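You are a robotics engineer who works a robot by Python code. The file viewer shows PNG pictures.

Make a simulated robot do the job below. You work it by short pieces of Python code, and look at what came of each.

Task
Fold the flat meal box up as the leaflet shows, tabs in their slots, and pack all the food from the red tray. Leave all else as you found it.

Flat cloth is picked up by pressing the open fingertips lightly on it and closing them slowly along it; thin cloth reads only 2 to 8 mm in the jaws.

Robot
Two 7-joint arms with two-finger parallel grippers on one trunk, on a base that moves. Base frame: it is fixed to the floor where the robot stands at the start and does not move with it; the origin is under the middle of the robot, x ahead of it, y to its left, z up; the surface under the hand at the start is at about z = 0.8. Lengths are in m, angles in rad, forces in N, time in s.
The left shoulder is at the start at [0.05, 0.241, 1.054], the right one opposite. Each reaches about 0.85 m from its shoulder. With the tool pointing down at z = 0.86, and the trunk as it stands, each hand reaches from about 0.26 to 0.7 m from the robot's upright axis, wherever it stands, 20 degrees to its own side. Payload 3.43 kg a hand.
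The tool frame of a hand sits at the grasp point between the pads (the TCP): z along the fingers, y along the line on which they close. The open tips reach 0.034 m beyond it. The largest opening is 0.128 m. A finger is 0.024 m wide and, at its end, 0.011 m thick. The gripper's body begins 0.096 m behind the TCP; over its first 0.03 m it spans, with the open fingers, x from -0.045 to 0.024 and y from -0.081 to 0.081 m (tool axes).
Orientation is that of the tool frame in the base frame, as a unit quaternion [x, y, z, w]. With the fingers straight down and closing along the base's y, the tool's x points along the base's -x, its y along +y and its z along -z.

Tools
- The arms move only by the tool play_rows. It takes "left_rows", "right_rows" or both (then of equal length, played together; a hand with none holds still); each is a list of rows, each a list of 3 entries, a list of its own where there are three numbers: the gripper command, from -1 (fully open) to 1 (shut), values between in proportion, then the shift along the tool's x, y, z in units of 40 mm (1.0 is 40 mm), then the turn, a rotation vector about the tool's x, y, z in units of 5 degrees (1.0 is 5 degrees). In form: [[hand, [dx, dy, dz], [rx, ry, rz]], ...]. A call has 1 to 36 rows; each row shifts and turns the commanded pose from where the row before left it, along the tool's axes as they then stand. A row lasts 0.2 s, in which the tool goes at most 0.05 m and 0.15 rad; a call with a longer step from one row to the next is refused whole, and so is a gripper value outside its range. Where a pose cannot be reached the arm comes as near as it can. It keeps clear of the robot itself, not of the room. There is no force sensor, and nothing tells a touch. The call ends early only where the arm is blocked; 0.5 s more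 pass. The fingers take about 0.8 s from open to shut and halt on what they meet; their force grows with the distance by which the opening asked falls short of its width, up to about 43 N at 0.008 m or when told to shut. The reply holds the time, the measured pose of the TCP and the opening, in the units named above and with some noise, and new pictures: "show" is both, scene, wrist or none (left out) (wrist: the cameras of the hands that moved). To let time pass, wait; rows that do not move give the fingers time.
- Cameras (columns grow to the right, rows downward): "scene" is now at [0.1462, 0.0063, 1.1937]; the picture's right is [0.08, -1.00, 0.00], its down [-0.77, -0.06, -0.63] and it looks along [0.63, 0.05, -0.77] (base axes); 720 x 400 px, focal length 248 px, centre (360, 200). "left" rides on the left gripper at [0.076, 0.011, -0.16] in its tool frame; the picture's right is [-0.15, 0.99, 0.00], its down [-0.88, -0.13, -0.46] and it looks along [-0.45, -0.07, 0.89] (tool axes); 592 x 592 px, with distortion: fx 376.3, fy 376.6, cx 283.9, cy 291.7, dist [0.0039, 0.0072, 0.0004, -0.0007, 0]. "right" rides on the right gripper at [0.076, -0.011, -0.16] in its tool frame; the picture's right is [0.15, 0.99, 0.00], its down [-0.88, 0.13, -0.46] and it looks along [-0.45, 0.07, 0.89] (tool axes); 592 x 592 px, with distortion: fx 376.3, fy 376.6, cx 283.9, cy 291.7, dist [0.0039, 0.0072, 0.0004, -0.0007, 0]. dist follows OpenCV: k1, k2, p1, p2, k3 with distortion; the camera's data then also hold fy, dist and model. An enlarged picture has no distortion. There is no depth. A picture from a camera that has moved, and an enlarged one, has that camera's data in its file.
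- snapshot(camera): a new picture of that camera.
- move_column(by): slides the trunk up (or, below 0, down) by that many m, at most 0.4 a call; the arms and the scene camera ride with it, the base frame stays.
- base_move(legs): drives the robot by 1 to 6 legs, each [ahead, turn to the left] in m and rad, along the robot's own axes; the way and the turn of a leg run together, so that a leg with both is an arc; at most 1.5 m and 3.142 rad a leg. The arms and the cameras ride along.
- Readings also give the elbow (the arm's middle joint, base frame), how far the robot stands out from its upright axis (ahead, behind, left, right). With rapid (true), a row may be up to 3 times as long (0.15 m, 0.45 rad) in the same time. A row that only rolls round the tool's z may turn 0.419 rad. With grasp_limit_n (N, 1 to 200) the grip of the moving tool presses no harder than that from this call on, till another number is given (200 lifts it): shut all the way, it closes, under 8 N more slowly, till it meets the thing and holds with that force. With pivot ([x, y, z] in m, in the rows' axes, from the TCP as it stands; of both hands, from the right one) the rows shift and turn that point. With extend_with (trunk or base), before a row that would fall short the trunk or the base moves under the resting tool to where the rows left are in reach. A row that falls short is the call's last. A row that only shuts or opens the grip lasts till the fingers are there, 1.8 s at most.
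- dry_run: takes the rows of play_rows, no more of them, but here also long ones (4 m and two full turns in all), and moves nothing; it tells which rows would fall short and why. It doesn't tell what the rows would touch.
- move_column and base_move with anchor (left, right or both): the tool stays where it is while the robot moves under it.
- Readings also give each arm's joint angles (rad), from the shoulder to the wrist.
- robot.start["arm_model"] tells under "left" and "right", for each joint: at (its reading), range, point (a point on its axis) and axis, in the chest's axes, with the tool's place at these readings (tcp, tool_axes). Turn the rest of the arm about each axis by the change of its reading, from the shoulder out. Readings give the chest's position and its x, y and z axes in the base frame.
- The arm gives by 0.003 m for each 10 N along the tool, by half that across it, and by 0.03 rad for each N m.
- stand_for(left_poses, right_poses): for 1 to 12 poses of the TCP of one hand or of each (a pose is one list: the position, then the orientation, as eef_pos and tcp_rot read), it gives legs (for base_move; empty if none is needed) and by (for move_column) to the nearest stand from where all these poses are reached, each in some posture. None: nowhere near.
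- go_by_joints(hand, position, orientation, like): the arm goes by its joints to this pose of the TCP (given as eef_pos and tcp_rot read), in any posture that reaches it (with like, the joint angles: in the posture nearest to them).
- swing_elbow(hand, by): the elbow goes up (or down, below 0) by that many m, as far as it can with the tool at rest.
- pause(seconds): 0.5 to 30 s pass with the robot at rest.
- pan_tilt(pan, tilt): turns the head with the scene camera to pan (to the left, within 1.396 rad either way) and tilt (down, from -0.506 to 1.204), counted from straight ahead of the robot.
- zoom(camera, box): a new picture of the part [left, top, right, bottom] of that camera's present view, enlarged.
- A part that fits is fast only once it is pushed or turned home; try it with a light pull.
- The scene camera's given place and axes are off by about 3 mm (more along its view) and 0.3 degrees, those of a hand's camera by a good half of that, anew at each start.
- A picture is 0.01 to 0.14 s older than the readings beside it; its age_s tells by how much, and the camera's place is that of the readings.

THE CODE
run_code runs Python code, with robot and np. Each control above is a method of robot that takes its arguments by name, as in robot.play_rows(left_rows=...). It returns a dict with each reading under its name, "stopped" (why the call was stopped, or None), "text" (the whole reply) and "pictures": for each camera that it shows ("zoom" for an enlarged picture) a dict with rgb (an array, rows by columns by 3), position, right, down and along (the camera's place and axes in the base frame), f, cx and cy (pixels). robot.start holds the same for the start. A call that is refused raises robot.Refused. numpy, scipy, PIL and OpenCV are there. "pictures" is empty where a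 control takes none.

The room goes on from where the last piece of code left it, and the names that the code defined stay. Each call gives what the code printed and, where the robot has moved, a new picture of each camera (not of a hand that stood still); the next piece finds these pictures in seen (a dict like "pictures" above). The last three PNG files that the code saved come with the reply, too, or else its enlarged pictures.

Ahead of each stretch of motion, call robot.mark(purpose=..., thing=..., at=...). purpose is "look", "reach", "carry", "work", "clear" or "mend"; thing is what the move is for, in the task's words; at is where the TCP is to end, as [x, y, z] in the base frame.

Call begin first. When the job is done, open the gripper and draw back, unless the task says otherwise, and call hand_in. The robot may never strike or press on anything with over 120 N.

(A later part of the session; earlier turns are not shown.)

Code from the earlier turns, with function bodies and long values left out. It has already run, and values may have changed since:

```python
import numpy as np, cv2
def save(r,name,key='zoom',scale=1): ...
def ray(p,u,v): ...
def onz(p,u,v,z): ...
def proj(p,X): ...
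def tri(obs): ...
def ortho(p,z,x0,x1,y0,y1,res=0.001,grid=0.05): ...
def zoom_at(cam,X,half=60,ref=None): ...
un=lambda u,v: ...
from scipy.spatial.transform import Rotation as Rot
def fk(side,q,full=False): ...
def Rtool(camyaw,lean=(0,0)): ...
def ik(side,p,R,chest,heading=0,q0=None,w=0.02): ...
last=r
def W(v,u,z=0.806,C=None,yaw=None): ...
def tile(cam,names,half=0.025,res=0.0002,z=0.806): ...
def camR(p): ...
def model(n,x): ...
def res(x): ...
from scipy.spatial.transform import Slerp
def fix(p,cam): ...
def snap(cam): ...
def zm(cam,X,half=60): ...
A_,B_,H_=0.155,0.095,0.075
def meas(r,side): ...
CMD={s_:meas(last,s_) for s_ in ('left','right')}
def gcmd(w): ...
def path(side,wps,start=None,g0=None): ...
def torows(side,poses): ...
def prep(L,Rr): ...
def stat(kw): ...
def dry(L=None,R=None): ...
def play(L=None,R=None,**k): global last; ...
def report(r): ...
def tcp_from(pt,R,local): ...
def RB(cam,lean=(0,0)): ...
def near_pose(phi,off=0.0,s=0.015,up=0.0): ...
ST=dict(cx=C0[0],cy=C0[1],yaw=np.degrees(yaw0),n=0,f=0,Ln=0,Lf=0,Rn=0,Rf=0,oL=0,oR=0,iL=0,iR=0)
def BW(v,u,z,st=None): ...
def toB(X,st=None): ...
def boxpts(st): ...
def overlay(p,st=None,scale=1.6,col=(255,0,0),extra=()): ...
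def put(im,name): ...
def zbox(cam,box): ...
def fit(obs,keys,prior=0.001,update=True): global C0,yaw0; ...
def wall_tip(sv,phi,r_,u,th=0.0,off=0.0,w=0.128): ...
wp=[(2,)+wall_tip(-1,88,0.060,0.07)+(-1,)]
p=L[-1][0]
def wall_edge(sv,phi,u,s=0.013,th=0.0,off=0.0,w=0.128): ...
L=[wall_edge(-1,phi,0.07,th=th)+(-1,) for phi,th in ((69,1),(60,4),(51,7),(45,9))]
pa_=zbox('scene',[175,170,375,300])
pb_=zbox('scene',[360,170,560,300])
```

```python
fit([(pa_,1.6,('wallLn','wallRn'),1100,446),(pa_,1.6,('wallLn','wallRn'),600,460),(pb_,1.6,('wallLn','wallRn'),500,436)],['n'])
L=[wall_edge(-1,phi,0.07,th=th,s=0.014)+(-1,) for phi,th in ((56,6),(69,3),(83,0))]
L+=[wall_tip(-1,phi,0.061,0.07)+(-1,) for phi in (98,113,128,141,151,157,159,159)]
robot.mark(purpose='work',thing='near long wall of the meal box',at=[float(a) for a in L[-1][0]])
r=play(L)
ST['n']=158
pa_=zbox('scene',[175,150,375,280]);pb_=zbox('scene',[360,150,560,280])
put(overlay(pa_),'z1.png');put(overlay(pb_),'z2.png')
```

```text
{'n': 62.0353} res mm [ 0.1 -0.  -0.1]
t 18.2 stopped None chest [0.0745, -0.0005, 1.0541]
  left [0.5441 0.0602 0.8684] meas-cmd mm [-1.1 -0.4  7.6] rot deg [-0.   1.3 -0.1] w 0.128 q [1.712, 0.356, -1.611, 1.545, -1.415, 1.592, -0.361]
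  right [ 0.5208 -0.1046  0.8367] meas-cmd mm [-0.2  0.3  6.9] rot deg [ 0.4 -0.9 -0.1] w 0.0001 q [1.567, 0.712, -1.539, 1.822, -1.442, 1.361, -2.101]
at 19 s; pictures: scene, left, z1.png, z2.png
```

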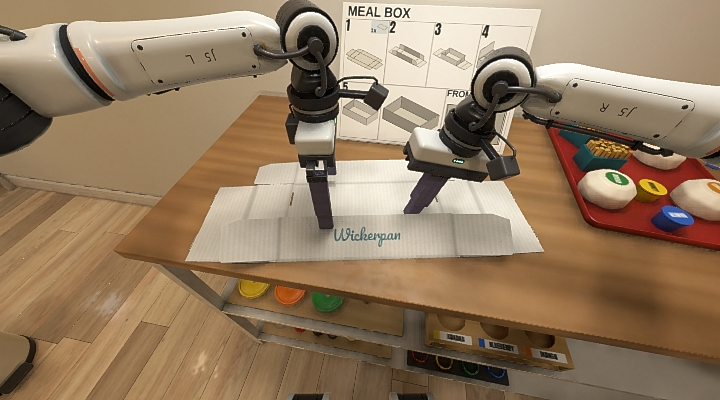

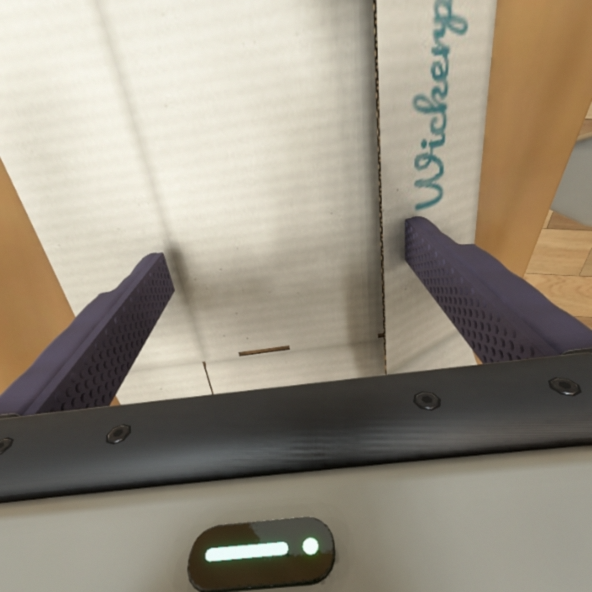

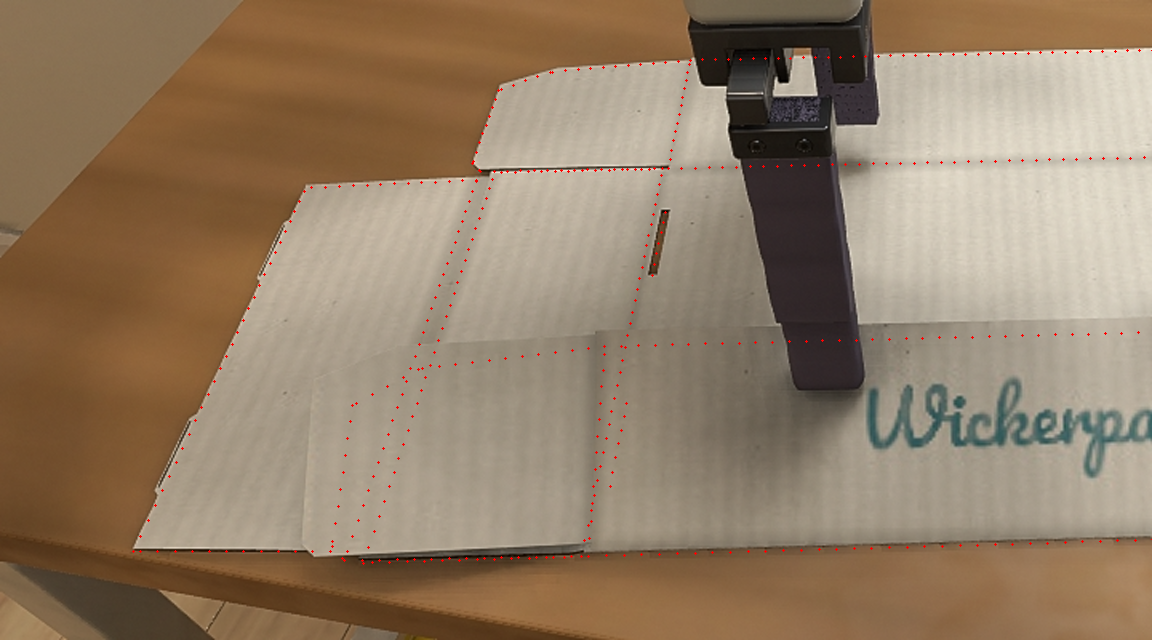

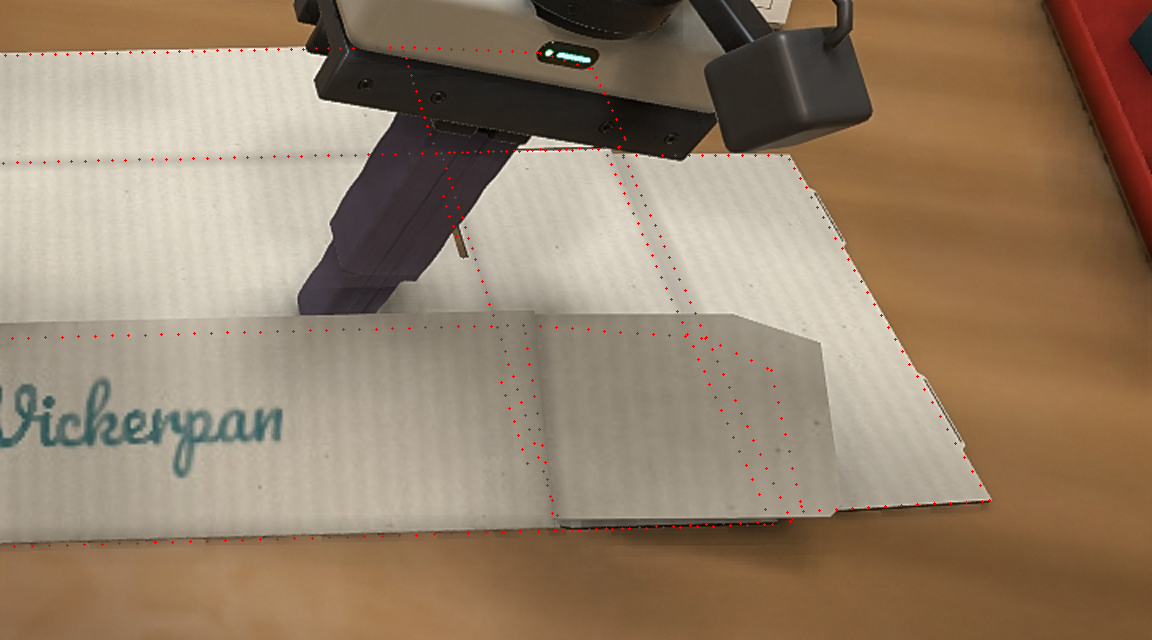

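```python
pl=fix(seen['left'],'left')
fit([(pl,1,('wallLn','wallRn'),377,100),(pl,1,('wallLn','wallRn'),381,300),(pa_,1.6,'wallLn',596,331),(pb_,1.6,'wallRn',533,310),(pa_,1.6,'earBLn',316,377),(pb_,1.6,'earBRn',820,342)],['n','Ln','Rn'])
L=[wall_tip(-1,phi,0.062,0.07)+(-1,) for phi in (148,136,121,106,92)]
p=L[-1][0];L+= [(p+[-0.012,0,0.002],L[-1][1],-1),(p+[-0.021,0,0.002],L[-1][1],-1)]
robot.mark(purpose='work',thing='near long wall of the meal box',at=[float(a) for a in L[-1][0]])
r=play(L)
ST.update(n=85,Ln=0,Rn=0)
pa_=zbox('scene',[175,150,375,280]);pb_=zbox('scene',[360,150,560,280])
put(overlay(pa_),'z1.png');put(overlay(pb_),'z2.png')
```

```text
{'n': 151.9382, 'Ln': -39.5162, 'Rn': -39.0893} res mm [-0.  -1.3  0.7  3.8 -0.7  3.7  0.7  1.4 -0.6  0.9]
t 20.8 stopped None chest [0.075, 0.0005, 1.0551]
  left [0.4687 0.0588 0.9008] meas-cmd mm [ 0.2 -0.2 -0.7] rot deg [-0.1  0.1  0.1] w 0.128 q [1.806, 0.433, -1.567, 1.854, -1.337, 1.609, -0.117]
  right [ 0.5209 -0.1046  0.8366] meas-cmd mm [-0.1  0.3  6.8] rot deg [ 0.4 -0.5  0. ] w 0.0001 q [1.567, 0.712, -1.538, 1.822, -1.44, 1.361, -2.1]
at 21 s; pictures: scene, left, z1.png, z2.png
```

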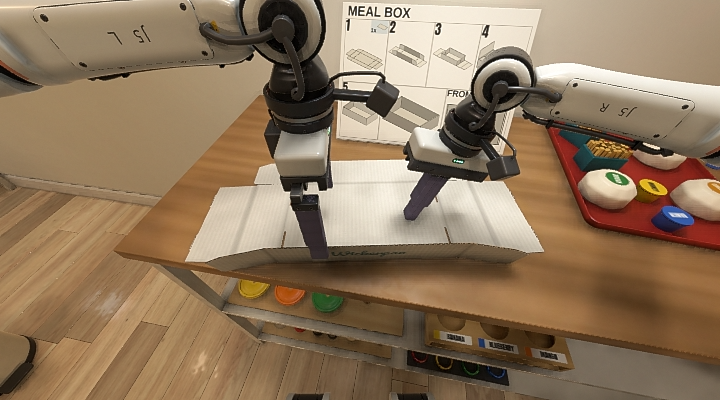

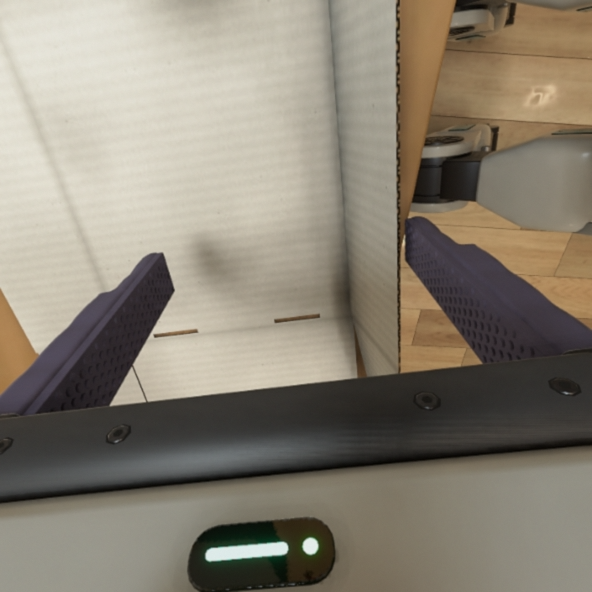

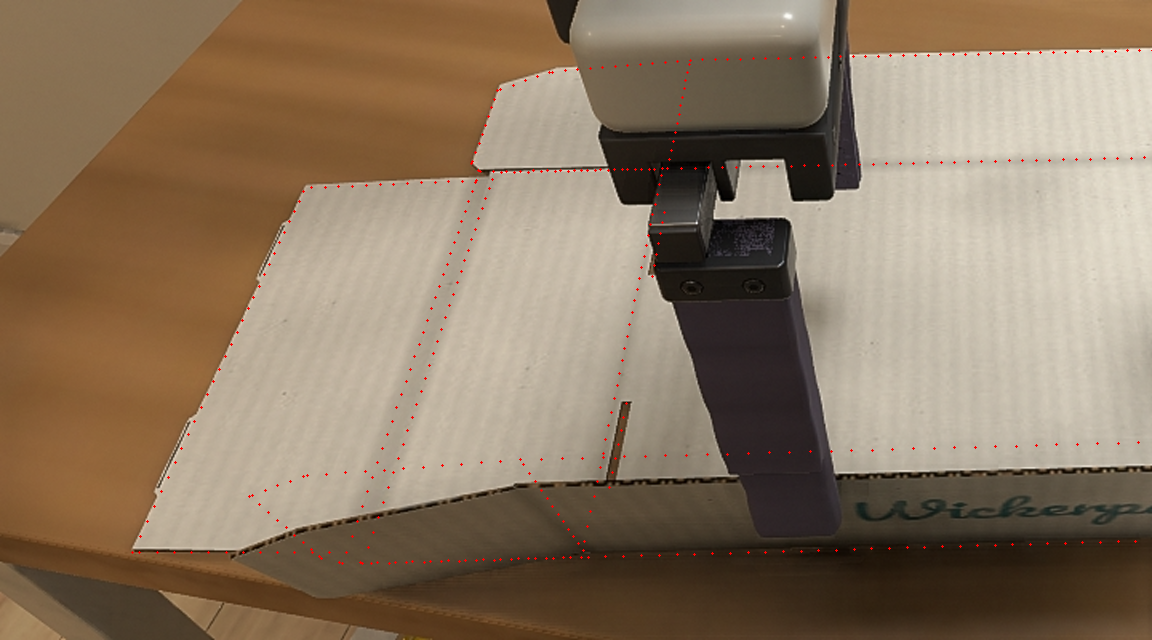

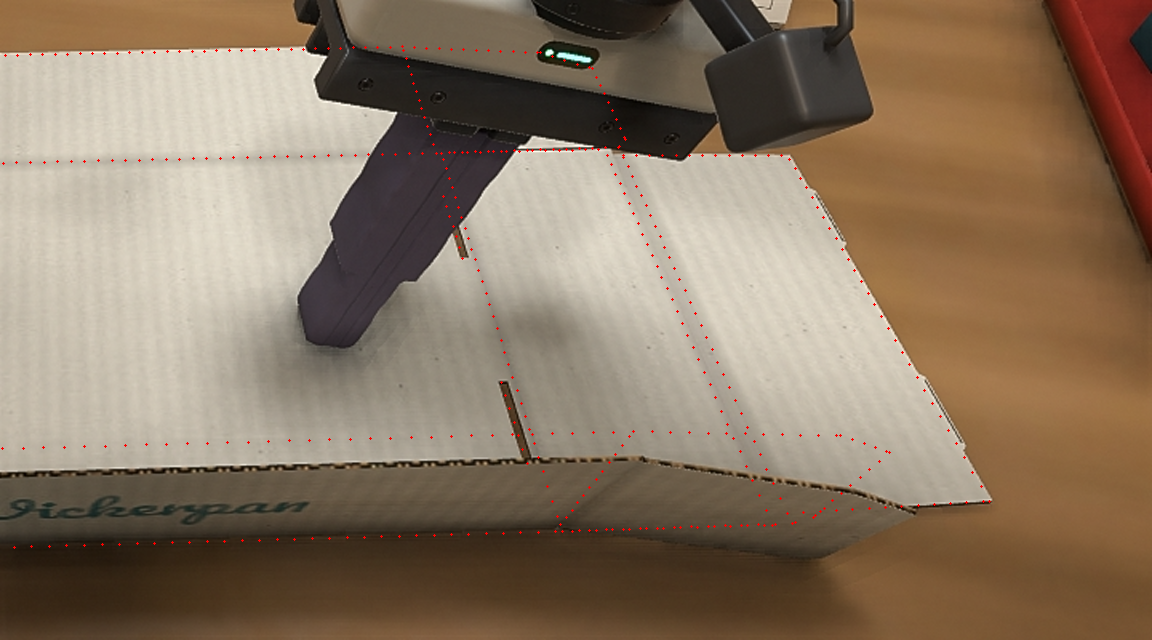

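```python
fit([(pa_,1.6,('wallLn','wallRn'),1100,470),(pa_,1.6,'wallLn',516,486),(pb_,1.6,'wallRn',644,458),(pa_,1.6,'earBLn',233,556),(pb_,1.6,'earBRn',915,512),
 (pa_,1.6,'inLf',304,186),(pa_,1.6,'inLn',132,550),(pb_,1.6,'inRf',790,155),(pb_,1.6,'inRn',991,501)],['cx','cy','yaw','n','Ln','Rn'])
uF=0.06;wF=0.07;thF=4
def far_pad(v,z,th=thF,u=None,w=None):
    R=RB(-90,(th,180));sy=np.sign(R[:,1]@np.array([1,0,0]))
    return tcp_from(BW(v,uF if u is None else u,z),R,[0,sy*(wF if w is None else w)/2,0.034]),R
p,Q=CMD['left'];g=gcmd(wF)
pe,Re=far_pad(0.170+0.006,-0.0015)
L=path('left',[(2,p+[0.002,0,0.028],Q,-1),(7,pe+[-0.035,0,0.06],Re,g),(10,pe+[0,0,0.010],Re,g),(12,pe+[0,0,-0.004],Re,g)])
dry(L)
robot.mark(purpose='reach',thing='far long wall of the meal box',at=[float(a) for a in pe])
r=play(L)
pl=zbox('left',[120,120,320,320]);put(overlay(pl,scale=1.5),'z1.png')
```

```text
{'cx': 0.5216, 'cy': -0.0106, 'yaw': 1.4977, 'n': 78.5062, 'Ln': -8.2496, 'Rn': -8.5413} res mm [-0.1  0.   0.1 -0.5 -0.   0.9  0.1 -1.3  0.3  1.   0.6  0.5  0.5 -0.6
  0.4  0.   0.3]
left_rows 12 max step 0.043 m 0.014 rad
every row is in reach
t 23.5 stopped None chest [0.0749, 0.0005, 1.0551]
  left [0.6639 0.0525 0.8363] meas-cmd mm [ 0.4 -0.7  1.9] rot deg [-0.1 -0.3  0. ] w 0.07 q [1.625, 0.024, -1.635, 0.714, -1.443, 1.62, -0.855]
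  right [ 0.5208 -0.1046  0.8367] meas-cmd mm [-0.2  0.3  6.9] rot deg [ 0.4 -0.5  0. ] w 0.0001 q [1.567, 0.71, -1.539, 1.822, -1.44, 1.361, -2.1]
at 23 s; pictures: scene, left, z1.png
```

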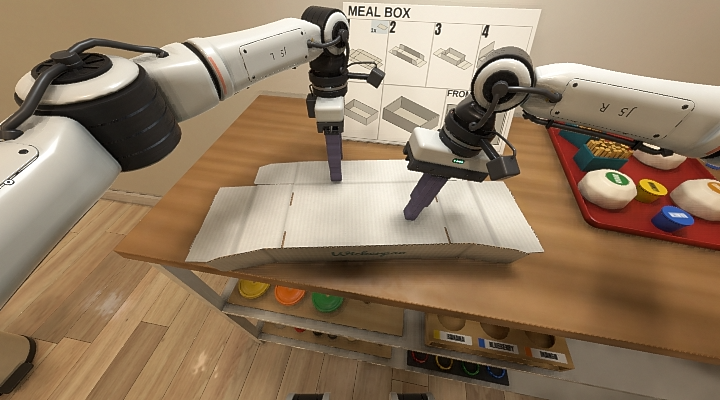

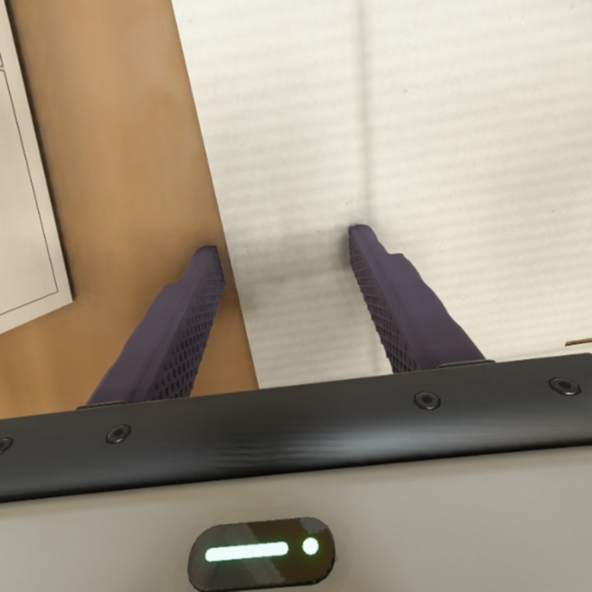

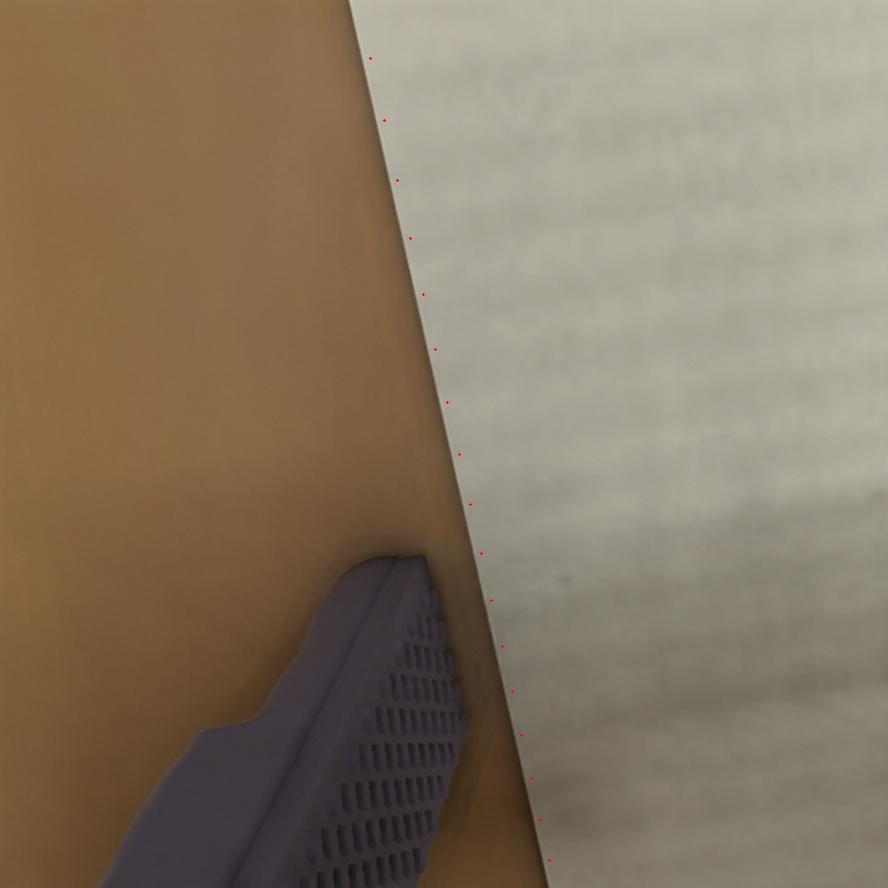

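```python
def far_arc(phi,ov,th,dz=0):
    ph=np.radians(phi);r_=0.0755-ov
    return far_pad(0.095+r_*np.cos(ph)+0.001*np.sin(ph),-0.0025+r_*np.sin(ph)-0.001*np.cos(ph)+dz,th)+(g,)
L=[far_pad(0.172,-0.007)+(g,),far_pad(0.169,-0.008)+(g,),far_pad(0.166,-0.008)+(g,),far_pad(0.166,-0.006)+(g,)]
for phi,ov,th in [(1,.0042,4),(6,.004,4.5),(14,.0043,6),(24,.0047,8),(34,.005,10),(43,.0053,12),(48,.0055,13)]:
    L.append(far_arc(phi,ov,th))
dry(L)
robot.mark(purpose='work',thing='far long wall of the meal box',at=[float(a) for a in L[-1][0]])
r=play(L)
ST['f']=48
pl=zbox('left',[120,120,320,320]);put(overlay(pl,scale=1.5),'z1.png')
pa_=zbox('scene',[240,120,420,230]);put(overlay(pa_),'z2.png')
```

```text
left_rows 11 max step 0.013 m 0.035 rad
every row is in reach
t 26.1 stopped None chest [0.0748, 0.0005, 1.0551]
  left [0.6348 0.0516 0.8955] meas-cmd mm [-1.3 -0.8  2.1] rot deg [-0.1 -0.2  0.1] w 0.0695 q [1.698, -0.047, -1.587, 0.552, -1.347, 1.847, -0.918]
  right [ 0.5223 -0.1068  0.8357] meas-cmd mm [ 1.3 -1.9  5.9] rot deg [ 0.4 -0.3  0. ] w 0.0001 q [1.567, 0.71, -1.539, 1.822, -1.436, 1.365, -2.101]
at 26 s; pictures: scene, left, z1.png, z2.png
```

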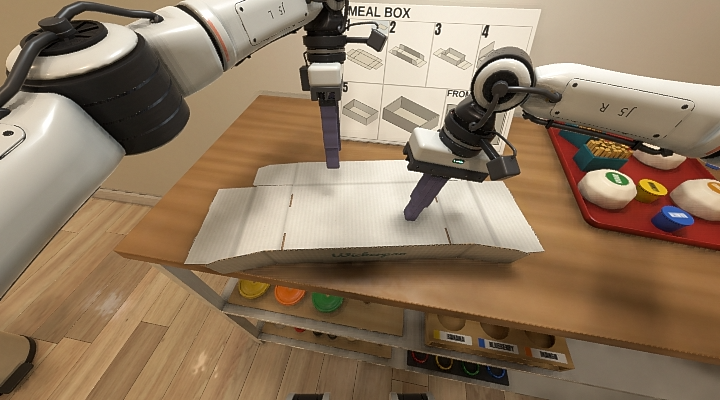

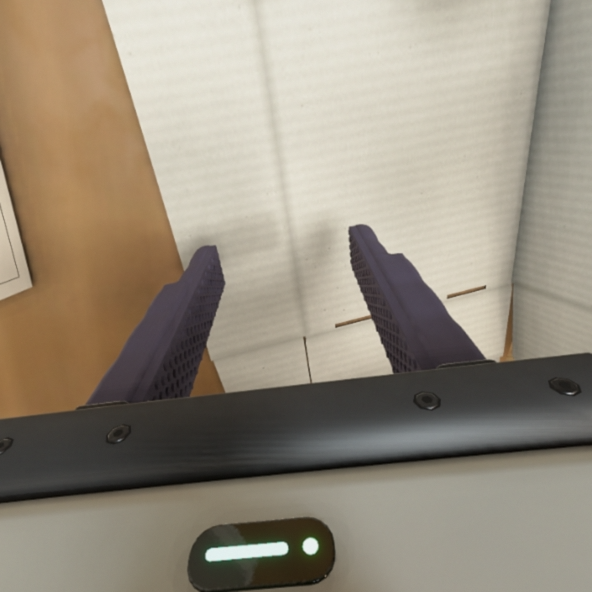

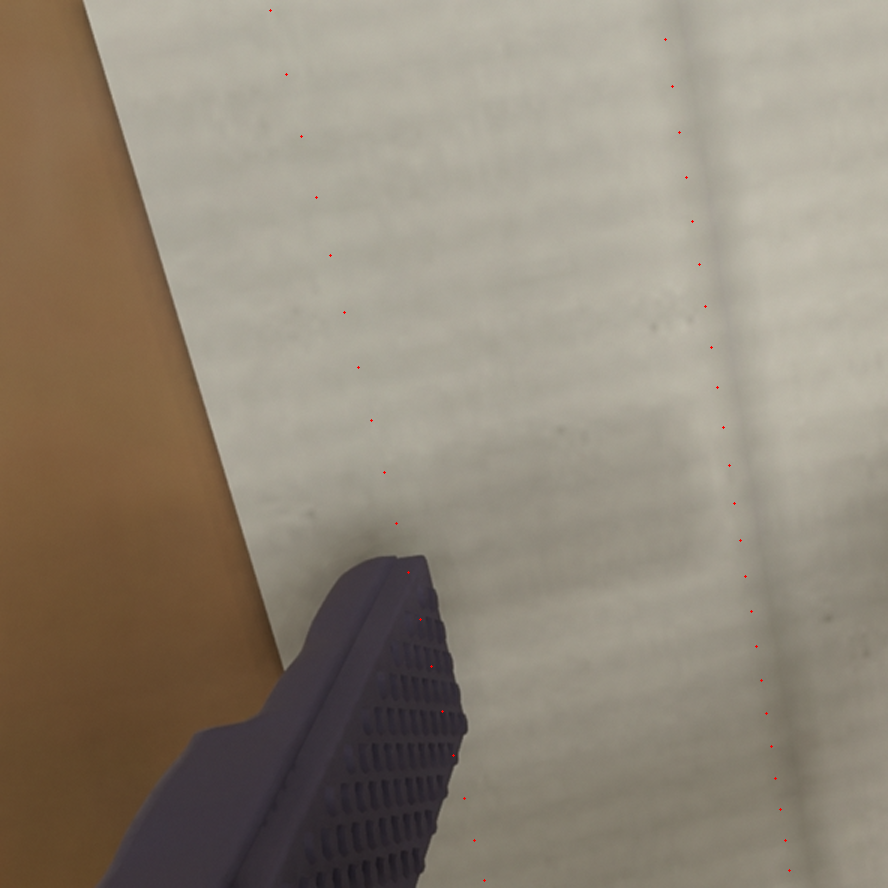

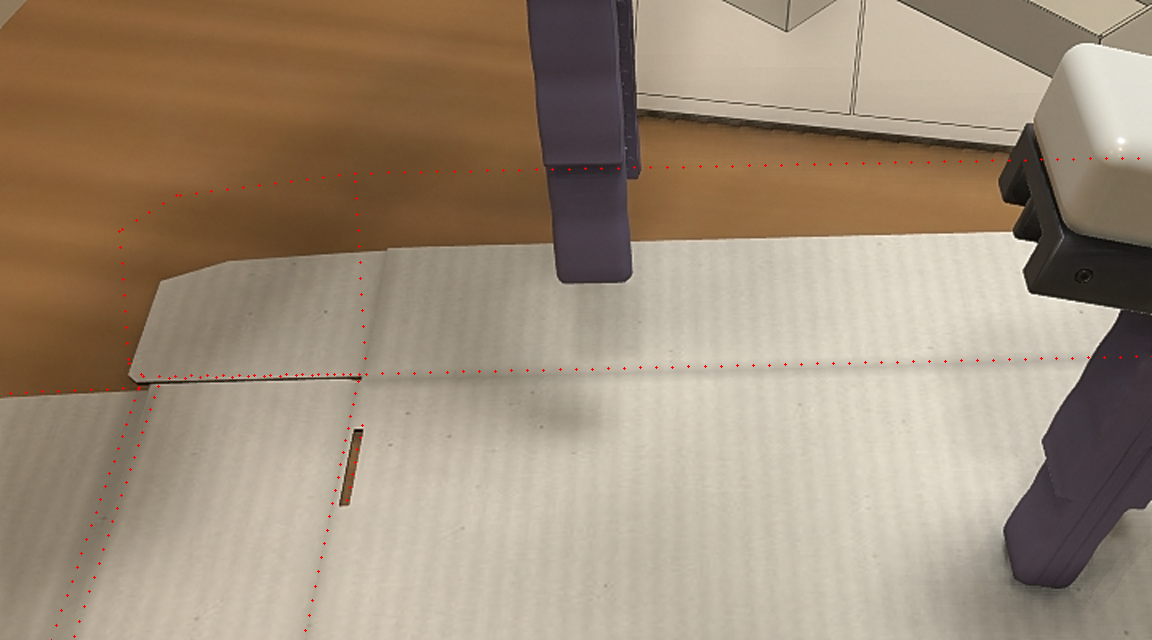

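```python
ST['f']=0
pl=fix(seen['left'],'left');pr=snap('right')
pa_=zbox('scene',[175,150,375,280]);pb_=zbox('scene',[360,150,560,280])
put(overlay(pa_),'z1.png');put(overlay(pb_),'z2.png');put(np.hstack([overlay(pl,scale=1.3),overlay(pr,scale=1.3)]),'z3.png')
for side in('left','right'):
    P_,R_=fk(side,last[side+'_joint angles']);print(side,P_+last['chest position'],last[side+'_eef_pos'],CMD[side][0])
```

```text
left [0.6357 0.0528 0.8945] [0.6348, 0.0516, 0.8955] [0.6361 0.0524 0.8934]
right [ 0.5211 -0.1051  0.8361] [0.5223, -0.1068, 0.8357] [ 0.521  -0.1049  0.8298]
at 26 s; pictures: z1.png, z2.png, z3.png
```

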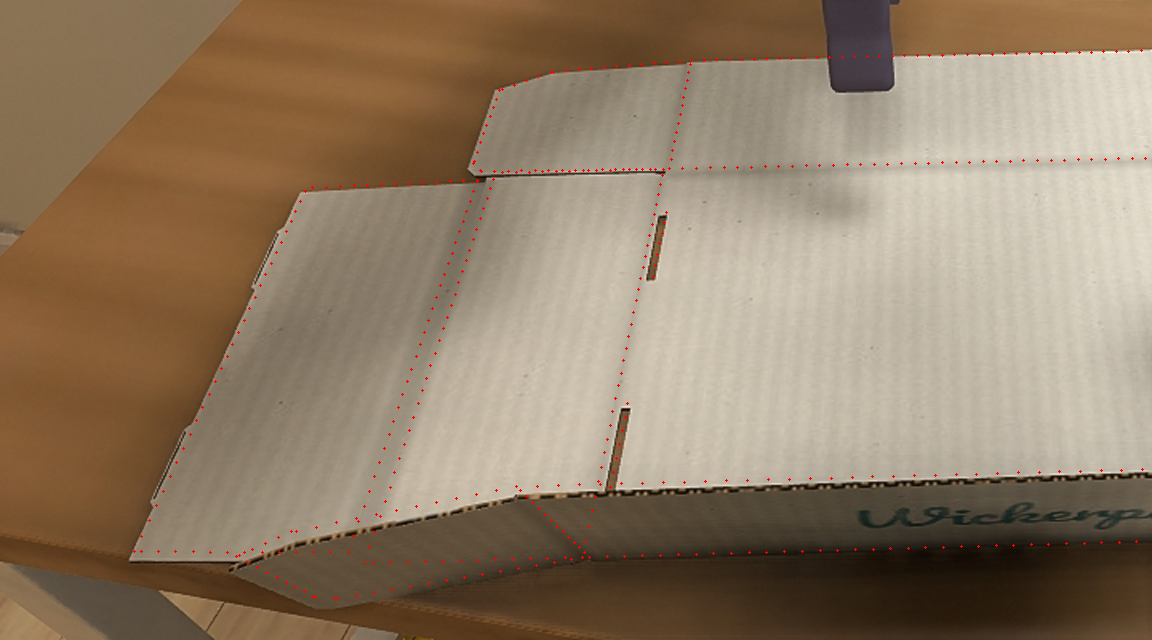

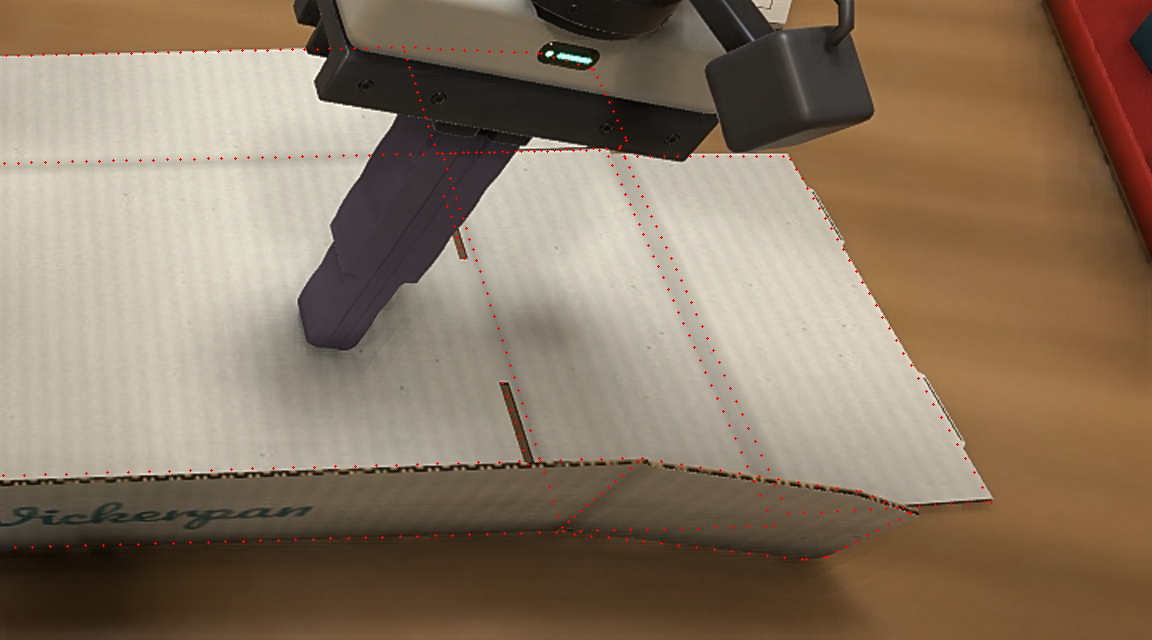

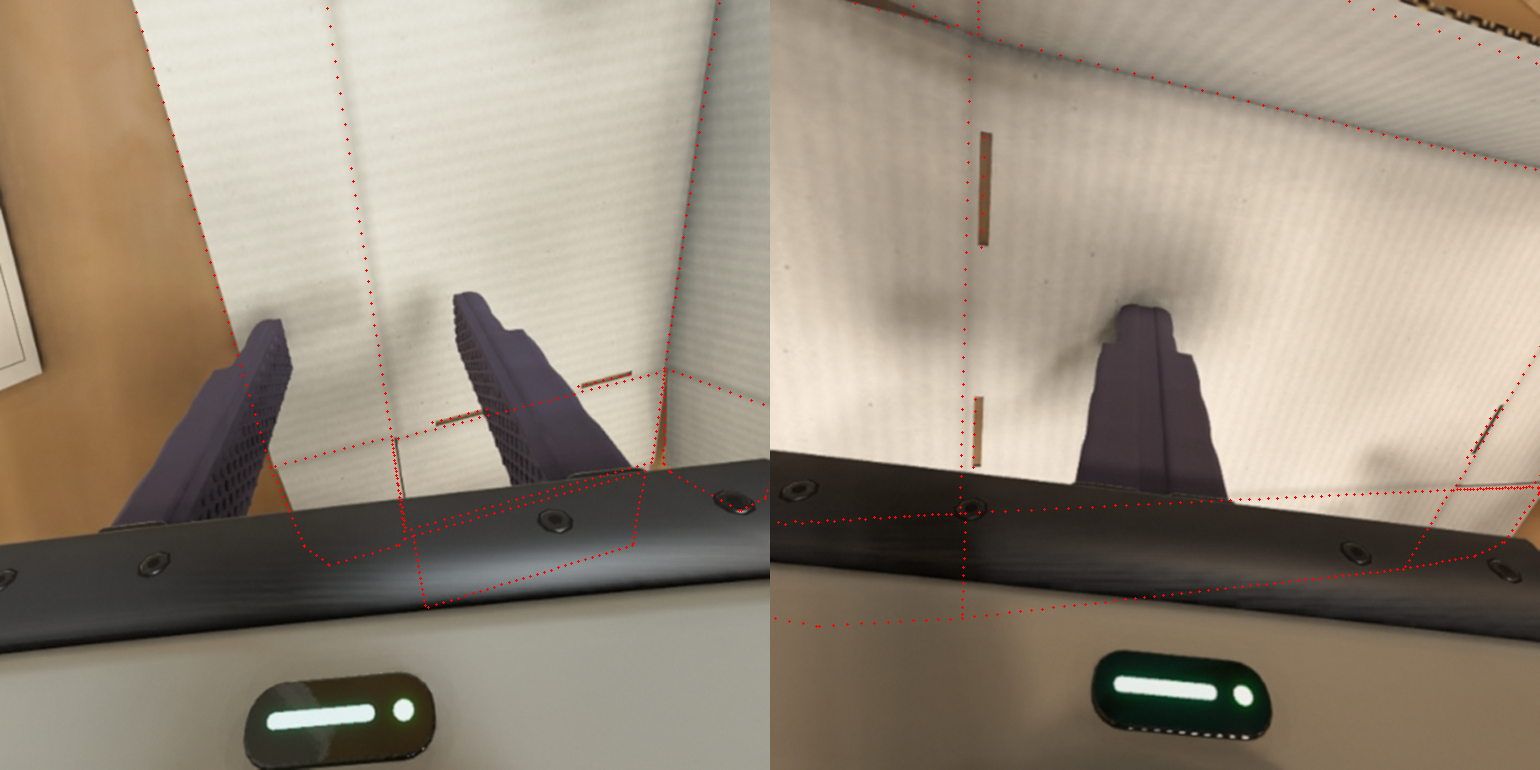

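```python
fit([(pa_,1.6,('wallLn','wallRn'),1100,477),(pa_,1.6,'wallLn',516,496),(pb_,1.6,'wallRn',646,461),(pa_,1.6,'earBLn',231,569),(pb_,1.6,'earBRn',917,513),
 (pa_,1.6,'inLf',300,192),(pa_,1.6,'inLn',129,561),(pb_,1.6,'inRf',789,155),(pb_,1.6,'inRn',992,499),(pa_,1.6,'wallLf',689,63),(pa_,1.6,'earBLf',495,90)],['cx','cy','yaw','n','f','Ln','Rn'])
def Bv(v,u,z): 
    y=np.radians(ST['yaw']);return np.array([v*np.cos(y)-u*np.sin(y),v*np.sin(y)+u*np.cos(y),z])
def far_R(th,be):
    t,b=np.radians(th),np.radians(be)
    n=Bv(-np.cos(t),0,np.sin(t));f=np.cos(b)*Bv(-np.sin(t),0,-np.cos(t))+np.sin(b)*Bv(0,-1,0)
    return np.stack([np.cross(n,f),n,f],1)     # tool y = pad normal of the far finger
def far_O(v,u,z,th,be,w=0.128):
    R=far_R(th,be);return tcp_from(BW(v,u,z),R,[0,-w/2,0.034]),R
print(far_R(0,0),RB(-90))
def pinch_pose(side,u,al,r_=0.064):
    R=RB(90 if side=='right' else -90,(90-al,0));a=np.radians(al)
    return BW(-B_-0.0007-r_*np.cos(a),u,-0.001+r_*np.sin(a)),R
uR=-0.06
pp,Rp=pinch_pose('right',uR,ST['n']);pu,_=pinch_pose('right',uR,ST['n'],0.128)
p,Q=CMD['right'];g4=gcmd(0.04)
sl=Slerp([0,1],Rot.from_matrix([Q,Rp]))
R_=path('right',[(3,p+[0,0,0.05],sl(0.15).as_matrix(),1),(7,p+[-0.04,0.005,0.10],sl(0.5).as_matrix(),g4),(13,pu,Rp,g4),(17,pp,Rp,g4)])
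pw,Rw=far_O(0.180,0.08,0.065,22,28)
L=path('left',[(9,pw,Rw,-1)])
print(ik('left',pw,Rw,np.array(last['chest position']),q0=last['left_joint angles']))
dry(L,R_)
```

```text
{'cx': 0.52, 'cy': -0.0106, 'yaw': 1.8405, 'n': 78.0508, 'f': 0.9887, 'Ln': -8.6788, 'Rn': -8.3503} res mm [ 0.1  0.1 -0.1 -0.1  0.2  1.   0.1 -1.2  0.3  1.2  0.6  0.7 -0.1 -0.9
  0.3 -0.   0.7 -0.6 -0.9 -0.1  1.5]
[[ 0.0321 -0.9995  0.    ]
 [-0.9995 -0.0321  0.    ]
 [ 0.      0.     -1.    ]] [[ 0.0321 -0.9995  0.    ]
 [-0.9995 -0.0321  0.    ]
 [ 0.      0.     -1.    ]]
(array([ 1.6928,  0.1677, -1.6775,  0.475 , -0.8384,  1.7836, -1.0496]), np.float64(4.915095962236034e-05), np.float64(0.2235156820381985), array([0.4317, 0.2738, 1.0906]))
left_rows 17 max step 0.008 m 0.057 rad
right_rows 17 max step 0.022 m 0.140 rad
every row is in reach
at 26 s; pictures: scene
```

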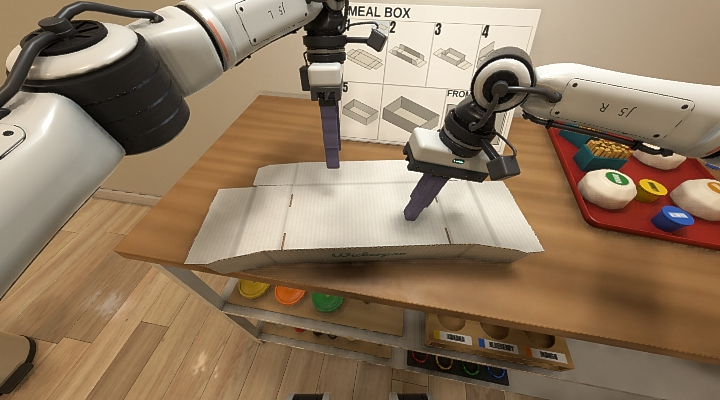

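```python
ST['f']=0
R_+= [(pp,Rp,1)]
robot.mark(purpose='reach',thing='near long wall of the meal box',at=[float(a) for a in pp])
r=play(L,R_)
```

```text
t 30.6 stopped None chest [0.0754, 0.0004, 1.0549]
  left [0.6488 0.0903 0.9215] meas-cmd mm [0.1 0.8 1.2] rot deg [ 0.1 -0.4 -0.3] w 0.1279 q [1.625, 0.173, -1.37, 0.492, -1.124, 1.841, -1.004]
  right [ 0.4115 -0.0737  0.866 ] meas-cmd mm [-1.5  0.4  0.9] rot deg [ 0.1  0.  -0.1] w 0.0011 q [1.878, 0.501, -1.688, 2.278, -1.55, 1.456, 0.171]
at 31 s; pictures: scene, right, left
```

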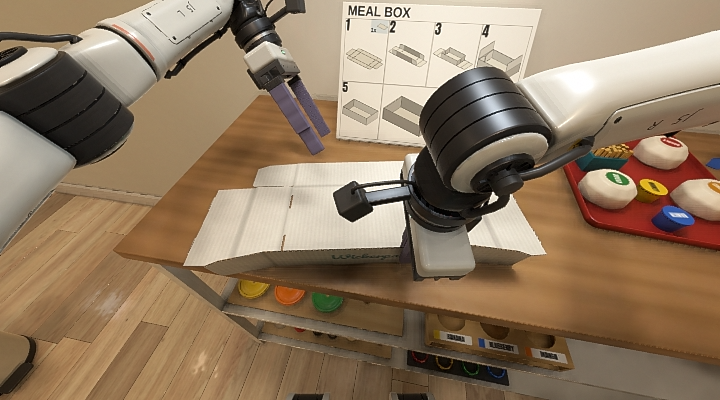

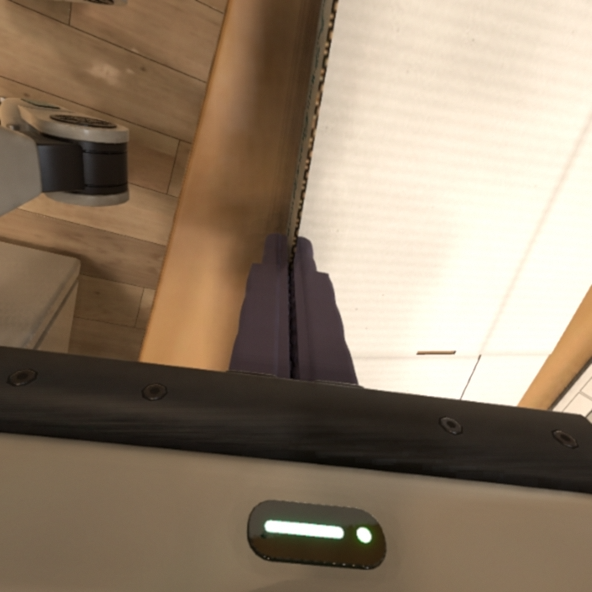

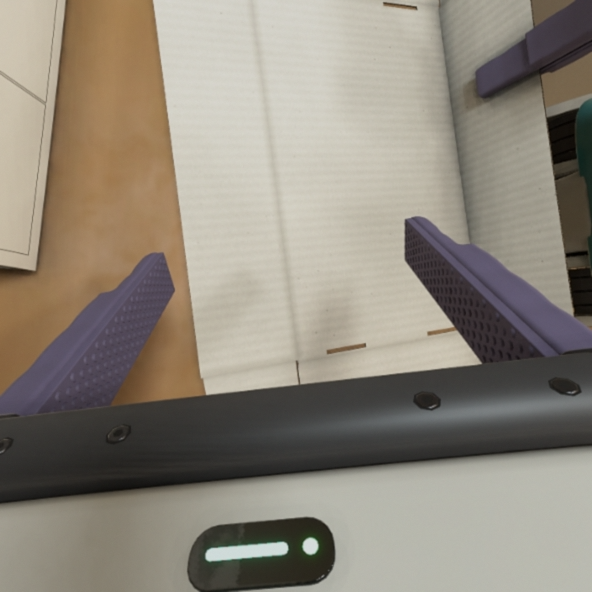

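```python
def rigid(p,R,axis,deg,about,shift=(0,0,0)):
    M=Rot.from_rotvec(np.array(axis)*np.radians(deg)).as_matrix()
    return M@(p-about)+about+np.array(shift),M@R
def lifted(p,R,gam,rock,shift,upiv=-0.245):
    p,R=rigid(p,R,Bv(0,1,0),-rock,BW(-B_,0,0))
    return rigid(p,R,Bv(1,0,0),gam,BW(0,upiv,0),shift)
PINCH=(pp.copy(),Rp.copy());ST_p=dict(ST)
pl_,Rl_=lifted(pp,Rp,7,5,Bv(-0.012,0,0.004))
print(pl_)
R_=path('right',[(5,pl_,Rl_,1)])
dry(None,R_)
robot.mark(purpose='work',thing='meal box: raise it to get under the far wall',at=[float(a) for a in pl_])
r=play(None,R_)
pl=snap('left');ps=snap('scene')
pa_=zbox('scene',[160,110,400,260]);save(pa_,'z1.png',scale=1.6);save(pl,'z2.png',scale=1.5)
```

```text
[ 0.396  -0.0834  0.8898]
right_rows 5 max step 0.009 m 0.030 rad
every row is in reach
t 32.2 stopped None chest [0.0755, 0.0005, 1.0548]
  left [0.649  0.0903 0.9214] meas-cmd mm [0.3 0.8 1.1] rot deg [ 0.1 -0.4 -0.3] w 0.1279 q [1.625, 0.173, -1.37, 0.492, -1.124, 1.841, -1.004]
  right [ 0.3949 -0.0833  0.8919] meas-cmd mm [-1.1  0.1  2.1] rot deg [-0.1  0.2 -0.1] w 0.0011 q [1.911, 0.635, -1.616, 2.438, -1.585, 1.408, 0.241]
at 32 s; pictures: scene, right, z1.png, z2.png
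```

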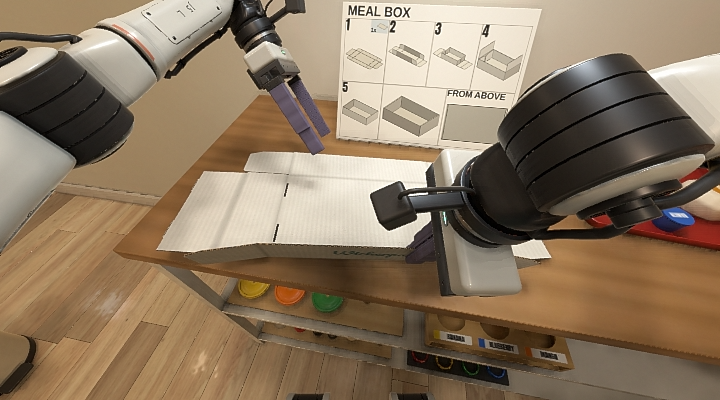

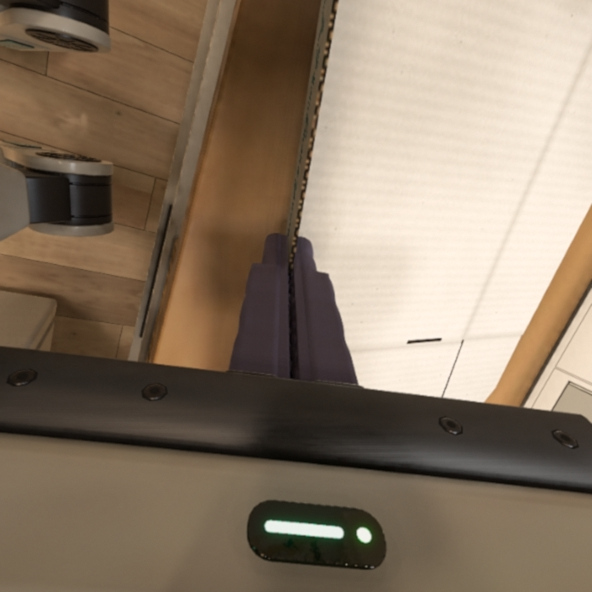

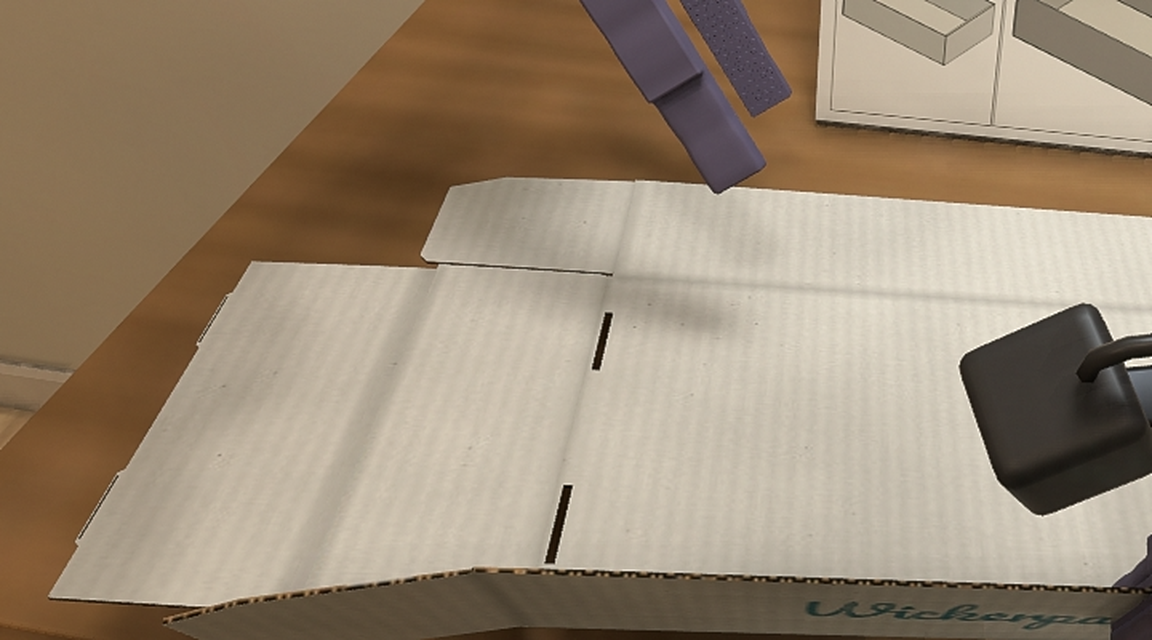

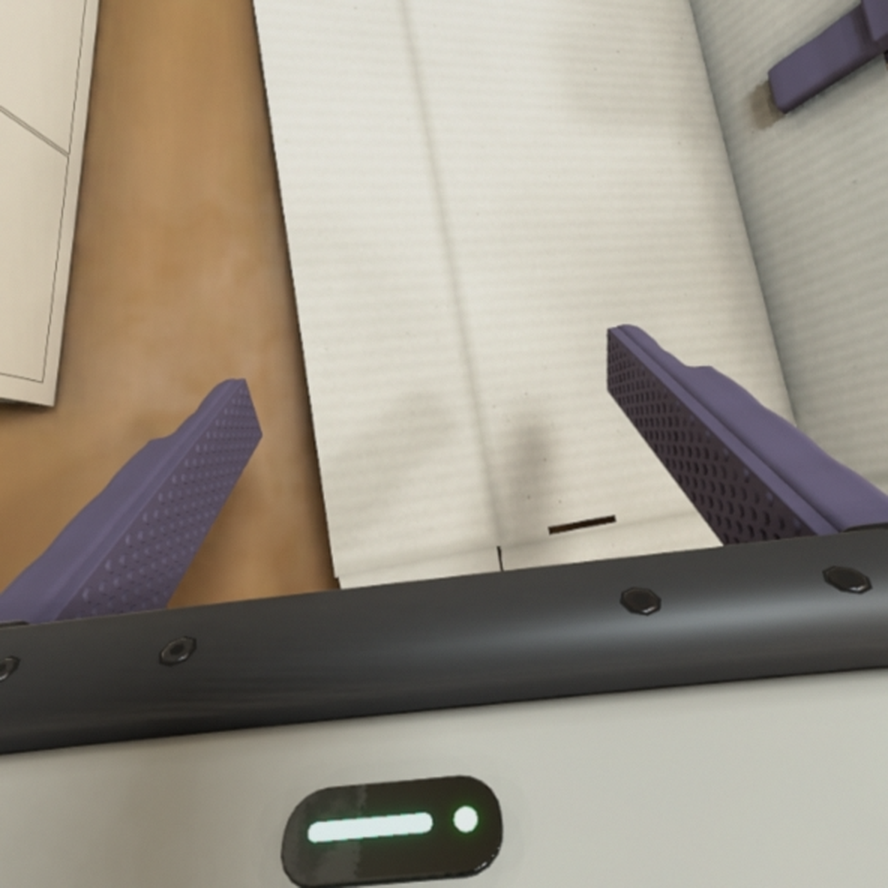

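```python
def T2(*o): 
    X,e=tri([(p,(u+.5)/s_-.5,(v+.5)/s_-.5) for p,s_,u,v in o]);return X,np.round(np.array(e)*1000,1)
def plane(p,s_,a,b):
    O,d1=ray(p,(a[0]+.5)/s_-.5,(a[1]+.5)/s_-.5);_,d2=ray(p,(b[0]+.5)/s_-.5,(b[1]+.5)/s_-.5);n=np.cross(d1,d2);n/=np.linalg.norm(n);return n,n@O
def line_at(pl1,pl2,u):
    n3=Bv(0,1,0);return np.linalg.solve(np.array([pl1[0],pl2[0],n3]),[pl1[1],pl2[1],n3@BW(0,u,0)])
for n,a,b in [('wallLf',(635,180),(335,577)),('slot+',(609,313),(550,530)),('slot-',(596,369),(615,519)),('baseLf',(612,274),(499,547))]:
    X,e=T2((pa_,1.6)+a,(pl,1.5)+b);print(n,toB(X),e)
p1=plane(pa_,1.6,(640,181),(1150,217));p2=plane(pl,1.5,(335,577),(255,0))
for u in (0.15,0.08,0.0,-0.1): print(toB(line_at(p1,p2,u)))
```

```text
wallLf [0.1551 0.1528 0.0432] [0.6 0.6]
slot+ [0.0532 0.1497 0.0467] [0.5 0.5]
slot- [0.0177 0.1498 0.0477] [0.8 0.8]
baseLf [0.0801 0.1528 0.0461] [0.7 0.7]
[0.155  0.15   0.0426]
[0.1548 0.08   0.0343]
[0.1545 0.     0.0249]
[ 0.1542 -0.1     0.0132]
at 32 s; pictures: none, as the robot has not moved
```

```python
be=28;uT=0.027
L=path('left',[(3,)+far_O(0.170,0.045,0.038,22,be)+(-1,),(6,)+far_O(0.153,uT,0.0085,22,be)+(-1,),(7,)+far_O(0.1455,uT,0.0085,22,be)+(-1,)])
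def far_edge(E,th,s=0.023,w=0.128,u=None):
    t=np.radians(th);return far_O(E[0]-s*np.sin(t),uT if u is None else u,E[1]-s*np.cos(t),th,be,w)
Es=[((0.1525,0.036),22),((0.1490,0.041),22),((0.1440,0.045),22),((0.1385,0.048),21)]
for phi,th in((47,19),(55,16),(60,14)):
    ph=np.radians(phi);Es.append(((0.080+0.0745*np.cos(ph)+0.001*np.sin(ph),-0.002+0.0745*np.sin(ph)),th))
L2=[far_edge(E,th)+(-1,) for E,th in Es]
pd,Rd=lifted(PINCH[0],PINCH[1],0,-12,Bv(-0.012,0,0.0))
R2=path('right',[(4,pd,Rd,1)])
Rall=[CMD['right']+(1,)]*len(L)+R2
dry(L+L2,Rall)
robot.mark(purpose='reach',thing='far long wall of the meal box',at=[float(a) for a in L[-1][0]])
r=play(L)
save(zbox('left',[100,150,300,350]),'z1.png',scale=1.3)
```

```text
left_rows 14 max step 0.019 m 0.052 rad
right_rows 14 max step 0.011 m 0.080 rad
every row is in reach
t 34.1 stopped None chest [0.0755, 0.0004, 1.0548]
  left [0.6192 0.0357 0.8637] meas-cmd mm [ 3.3  0.3 -0.1] rot deg [ 0.2 -0.2  0. ] w 0.1282 q [1.497, 0.239, -1.375, 0.833, -1.136, 1.639, -0.812]
  right [ 0.3941 -0.0831  0.891 ] meas-cmd mm [-1.9  0.3  1.2] rot deg [-0.2  0.6  0.1] w 0.0011 q [1.911, 0.635, -1.614, 2.438, -1.578, 1.408, 0.236]
at 34 s; pictures: scene, left, z1.png
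```

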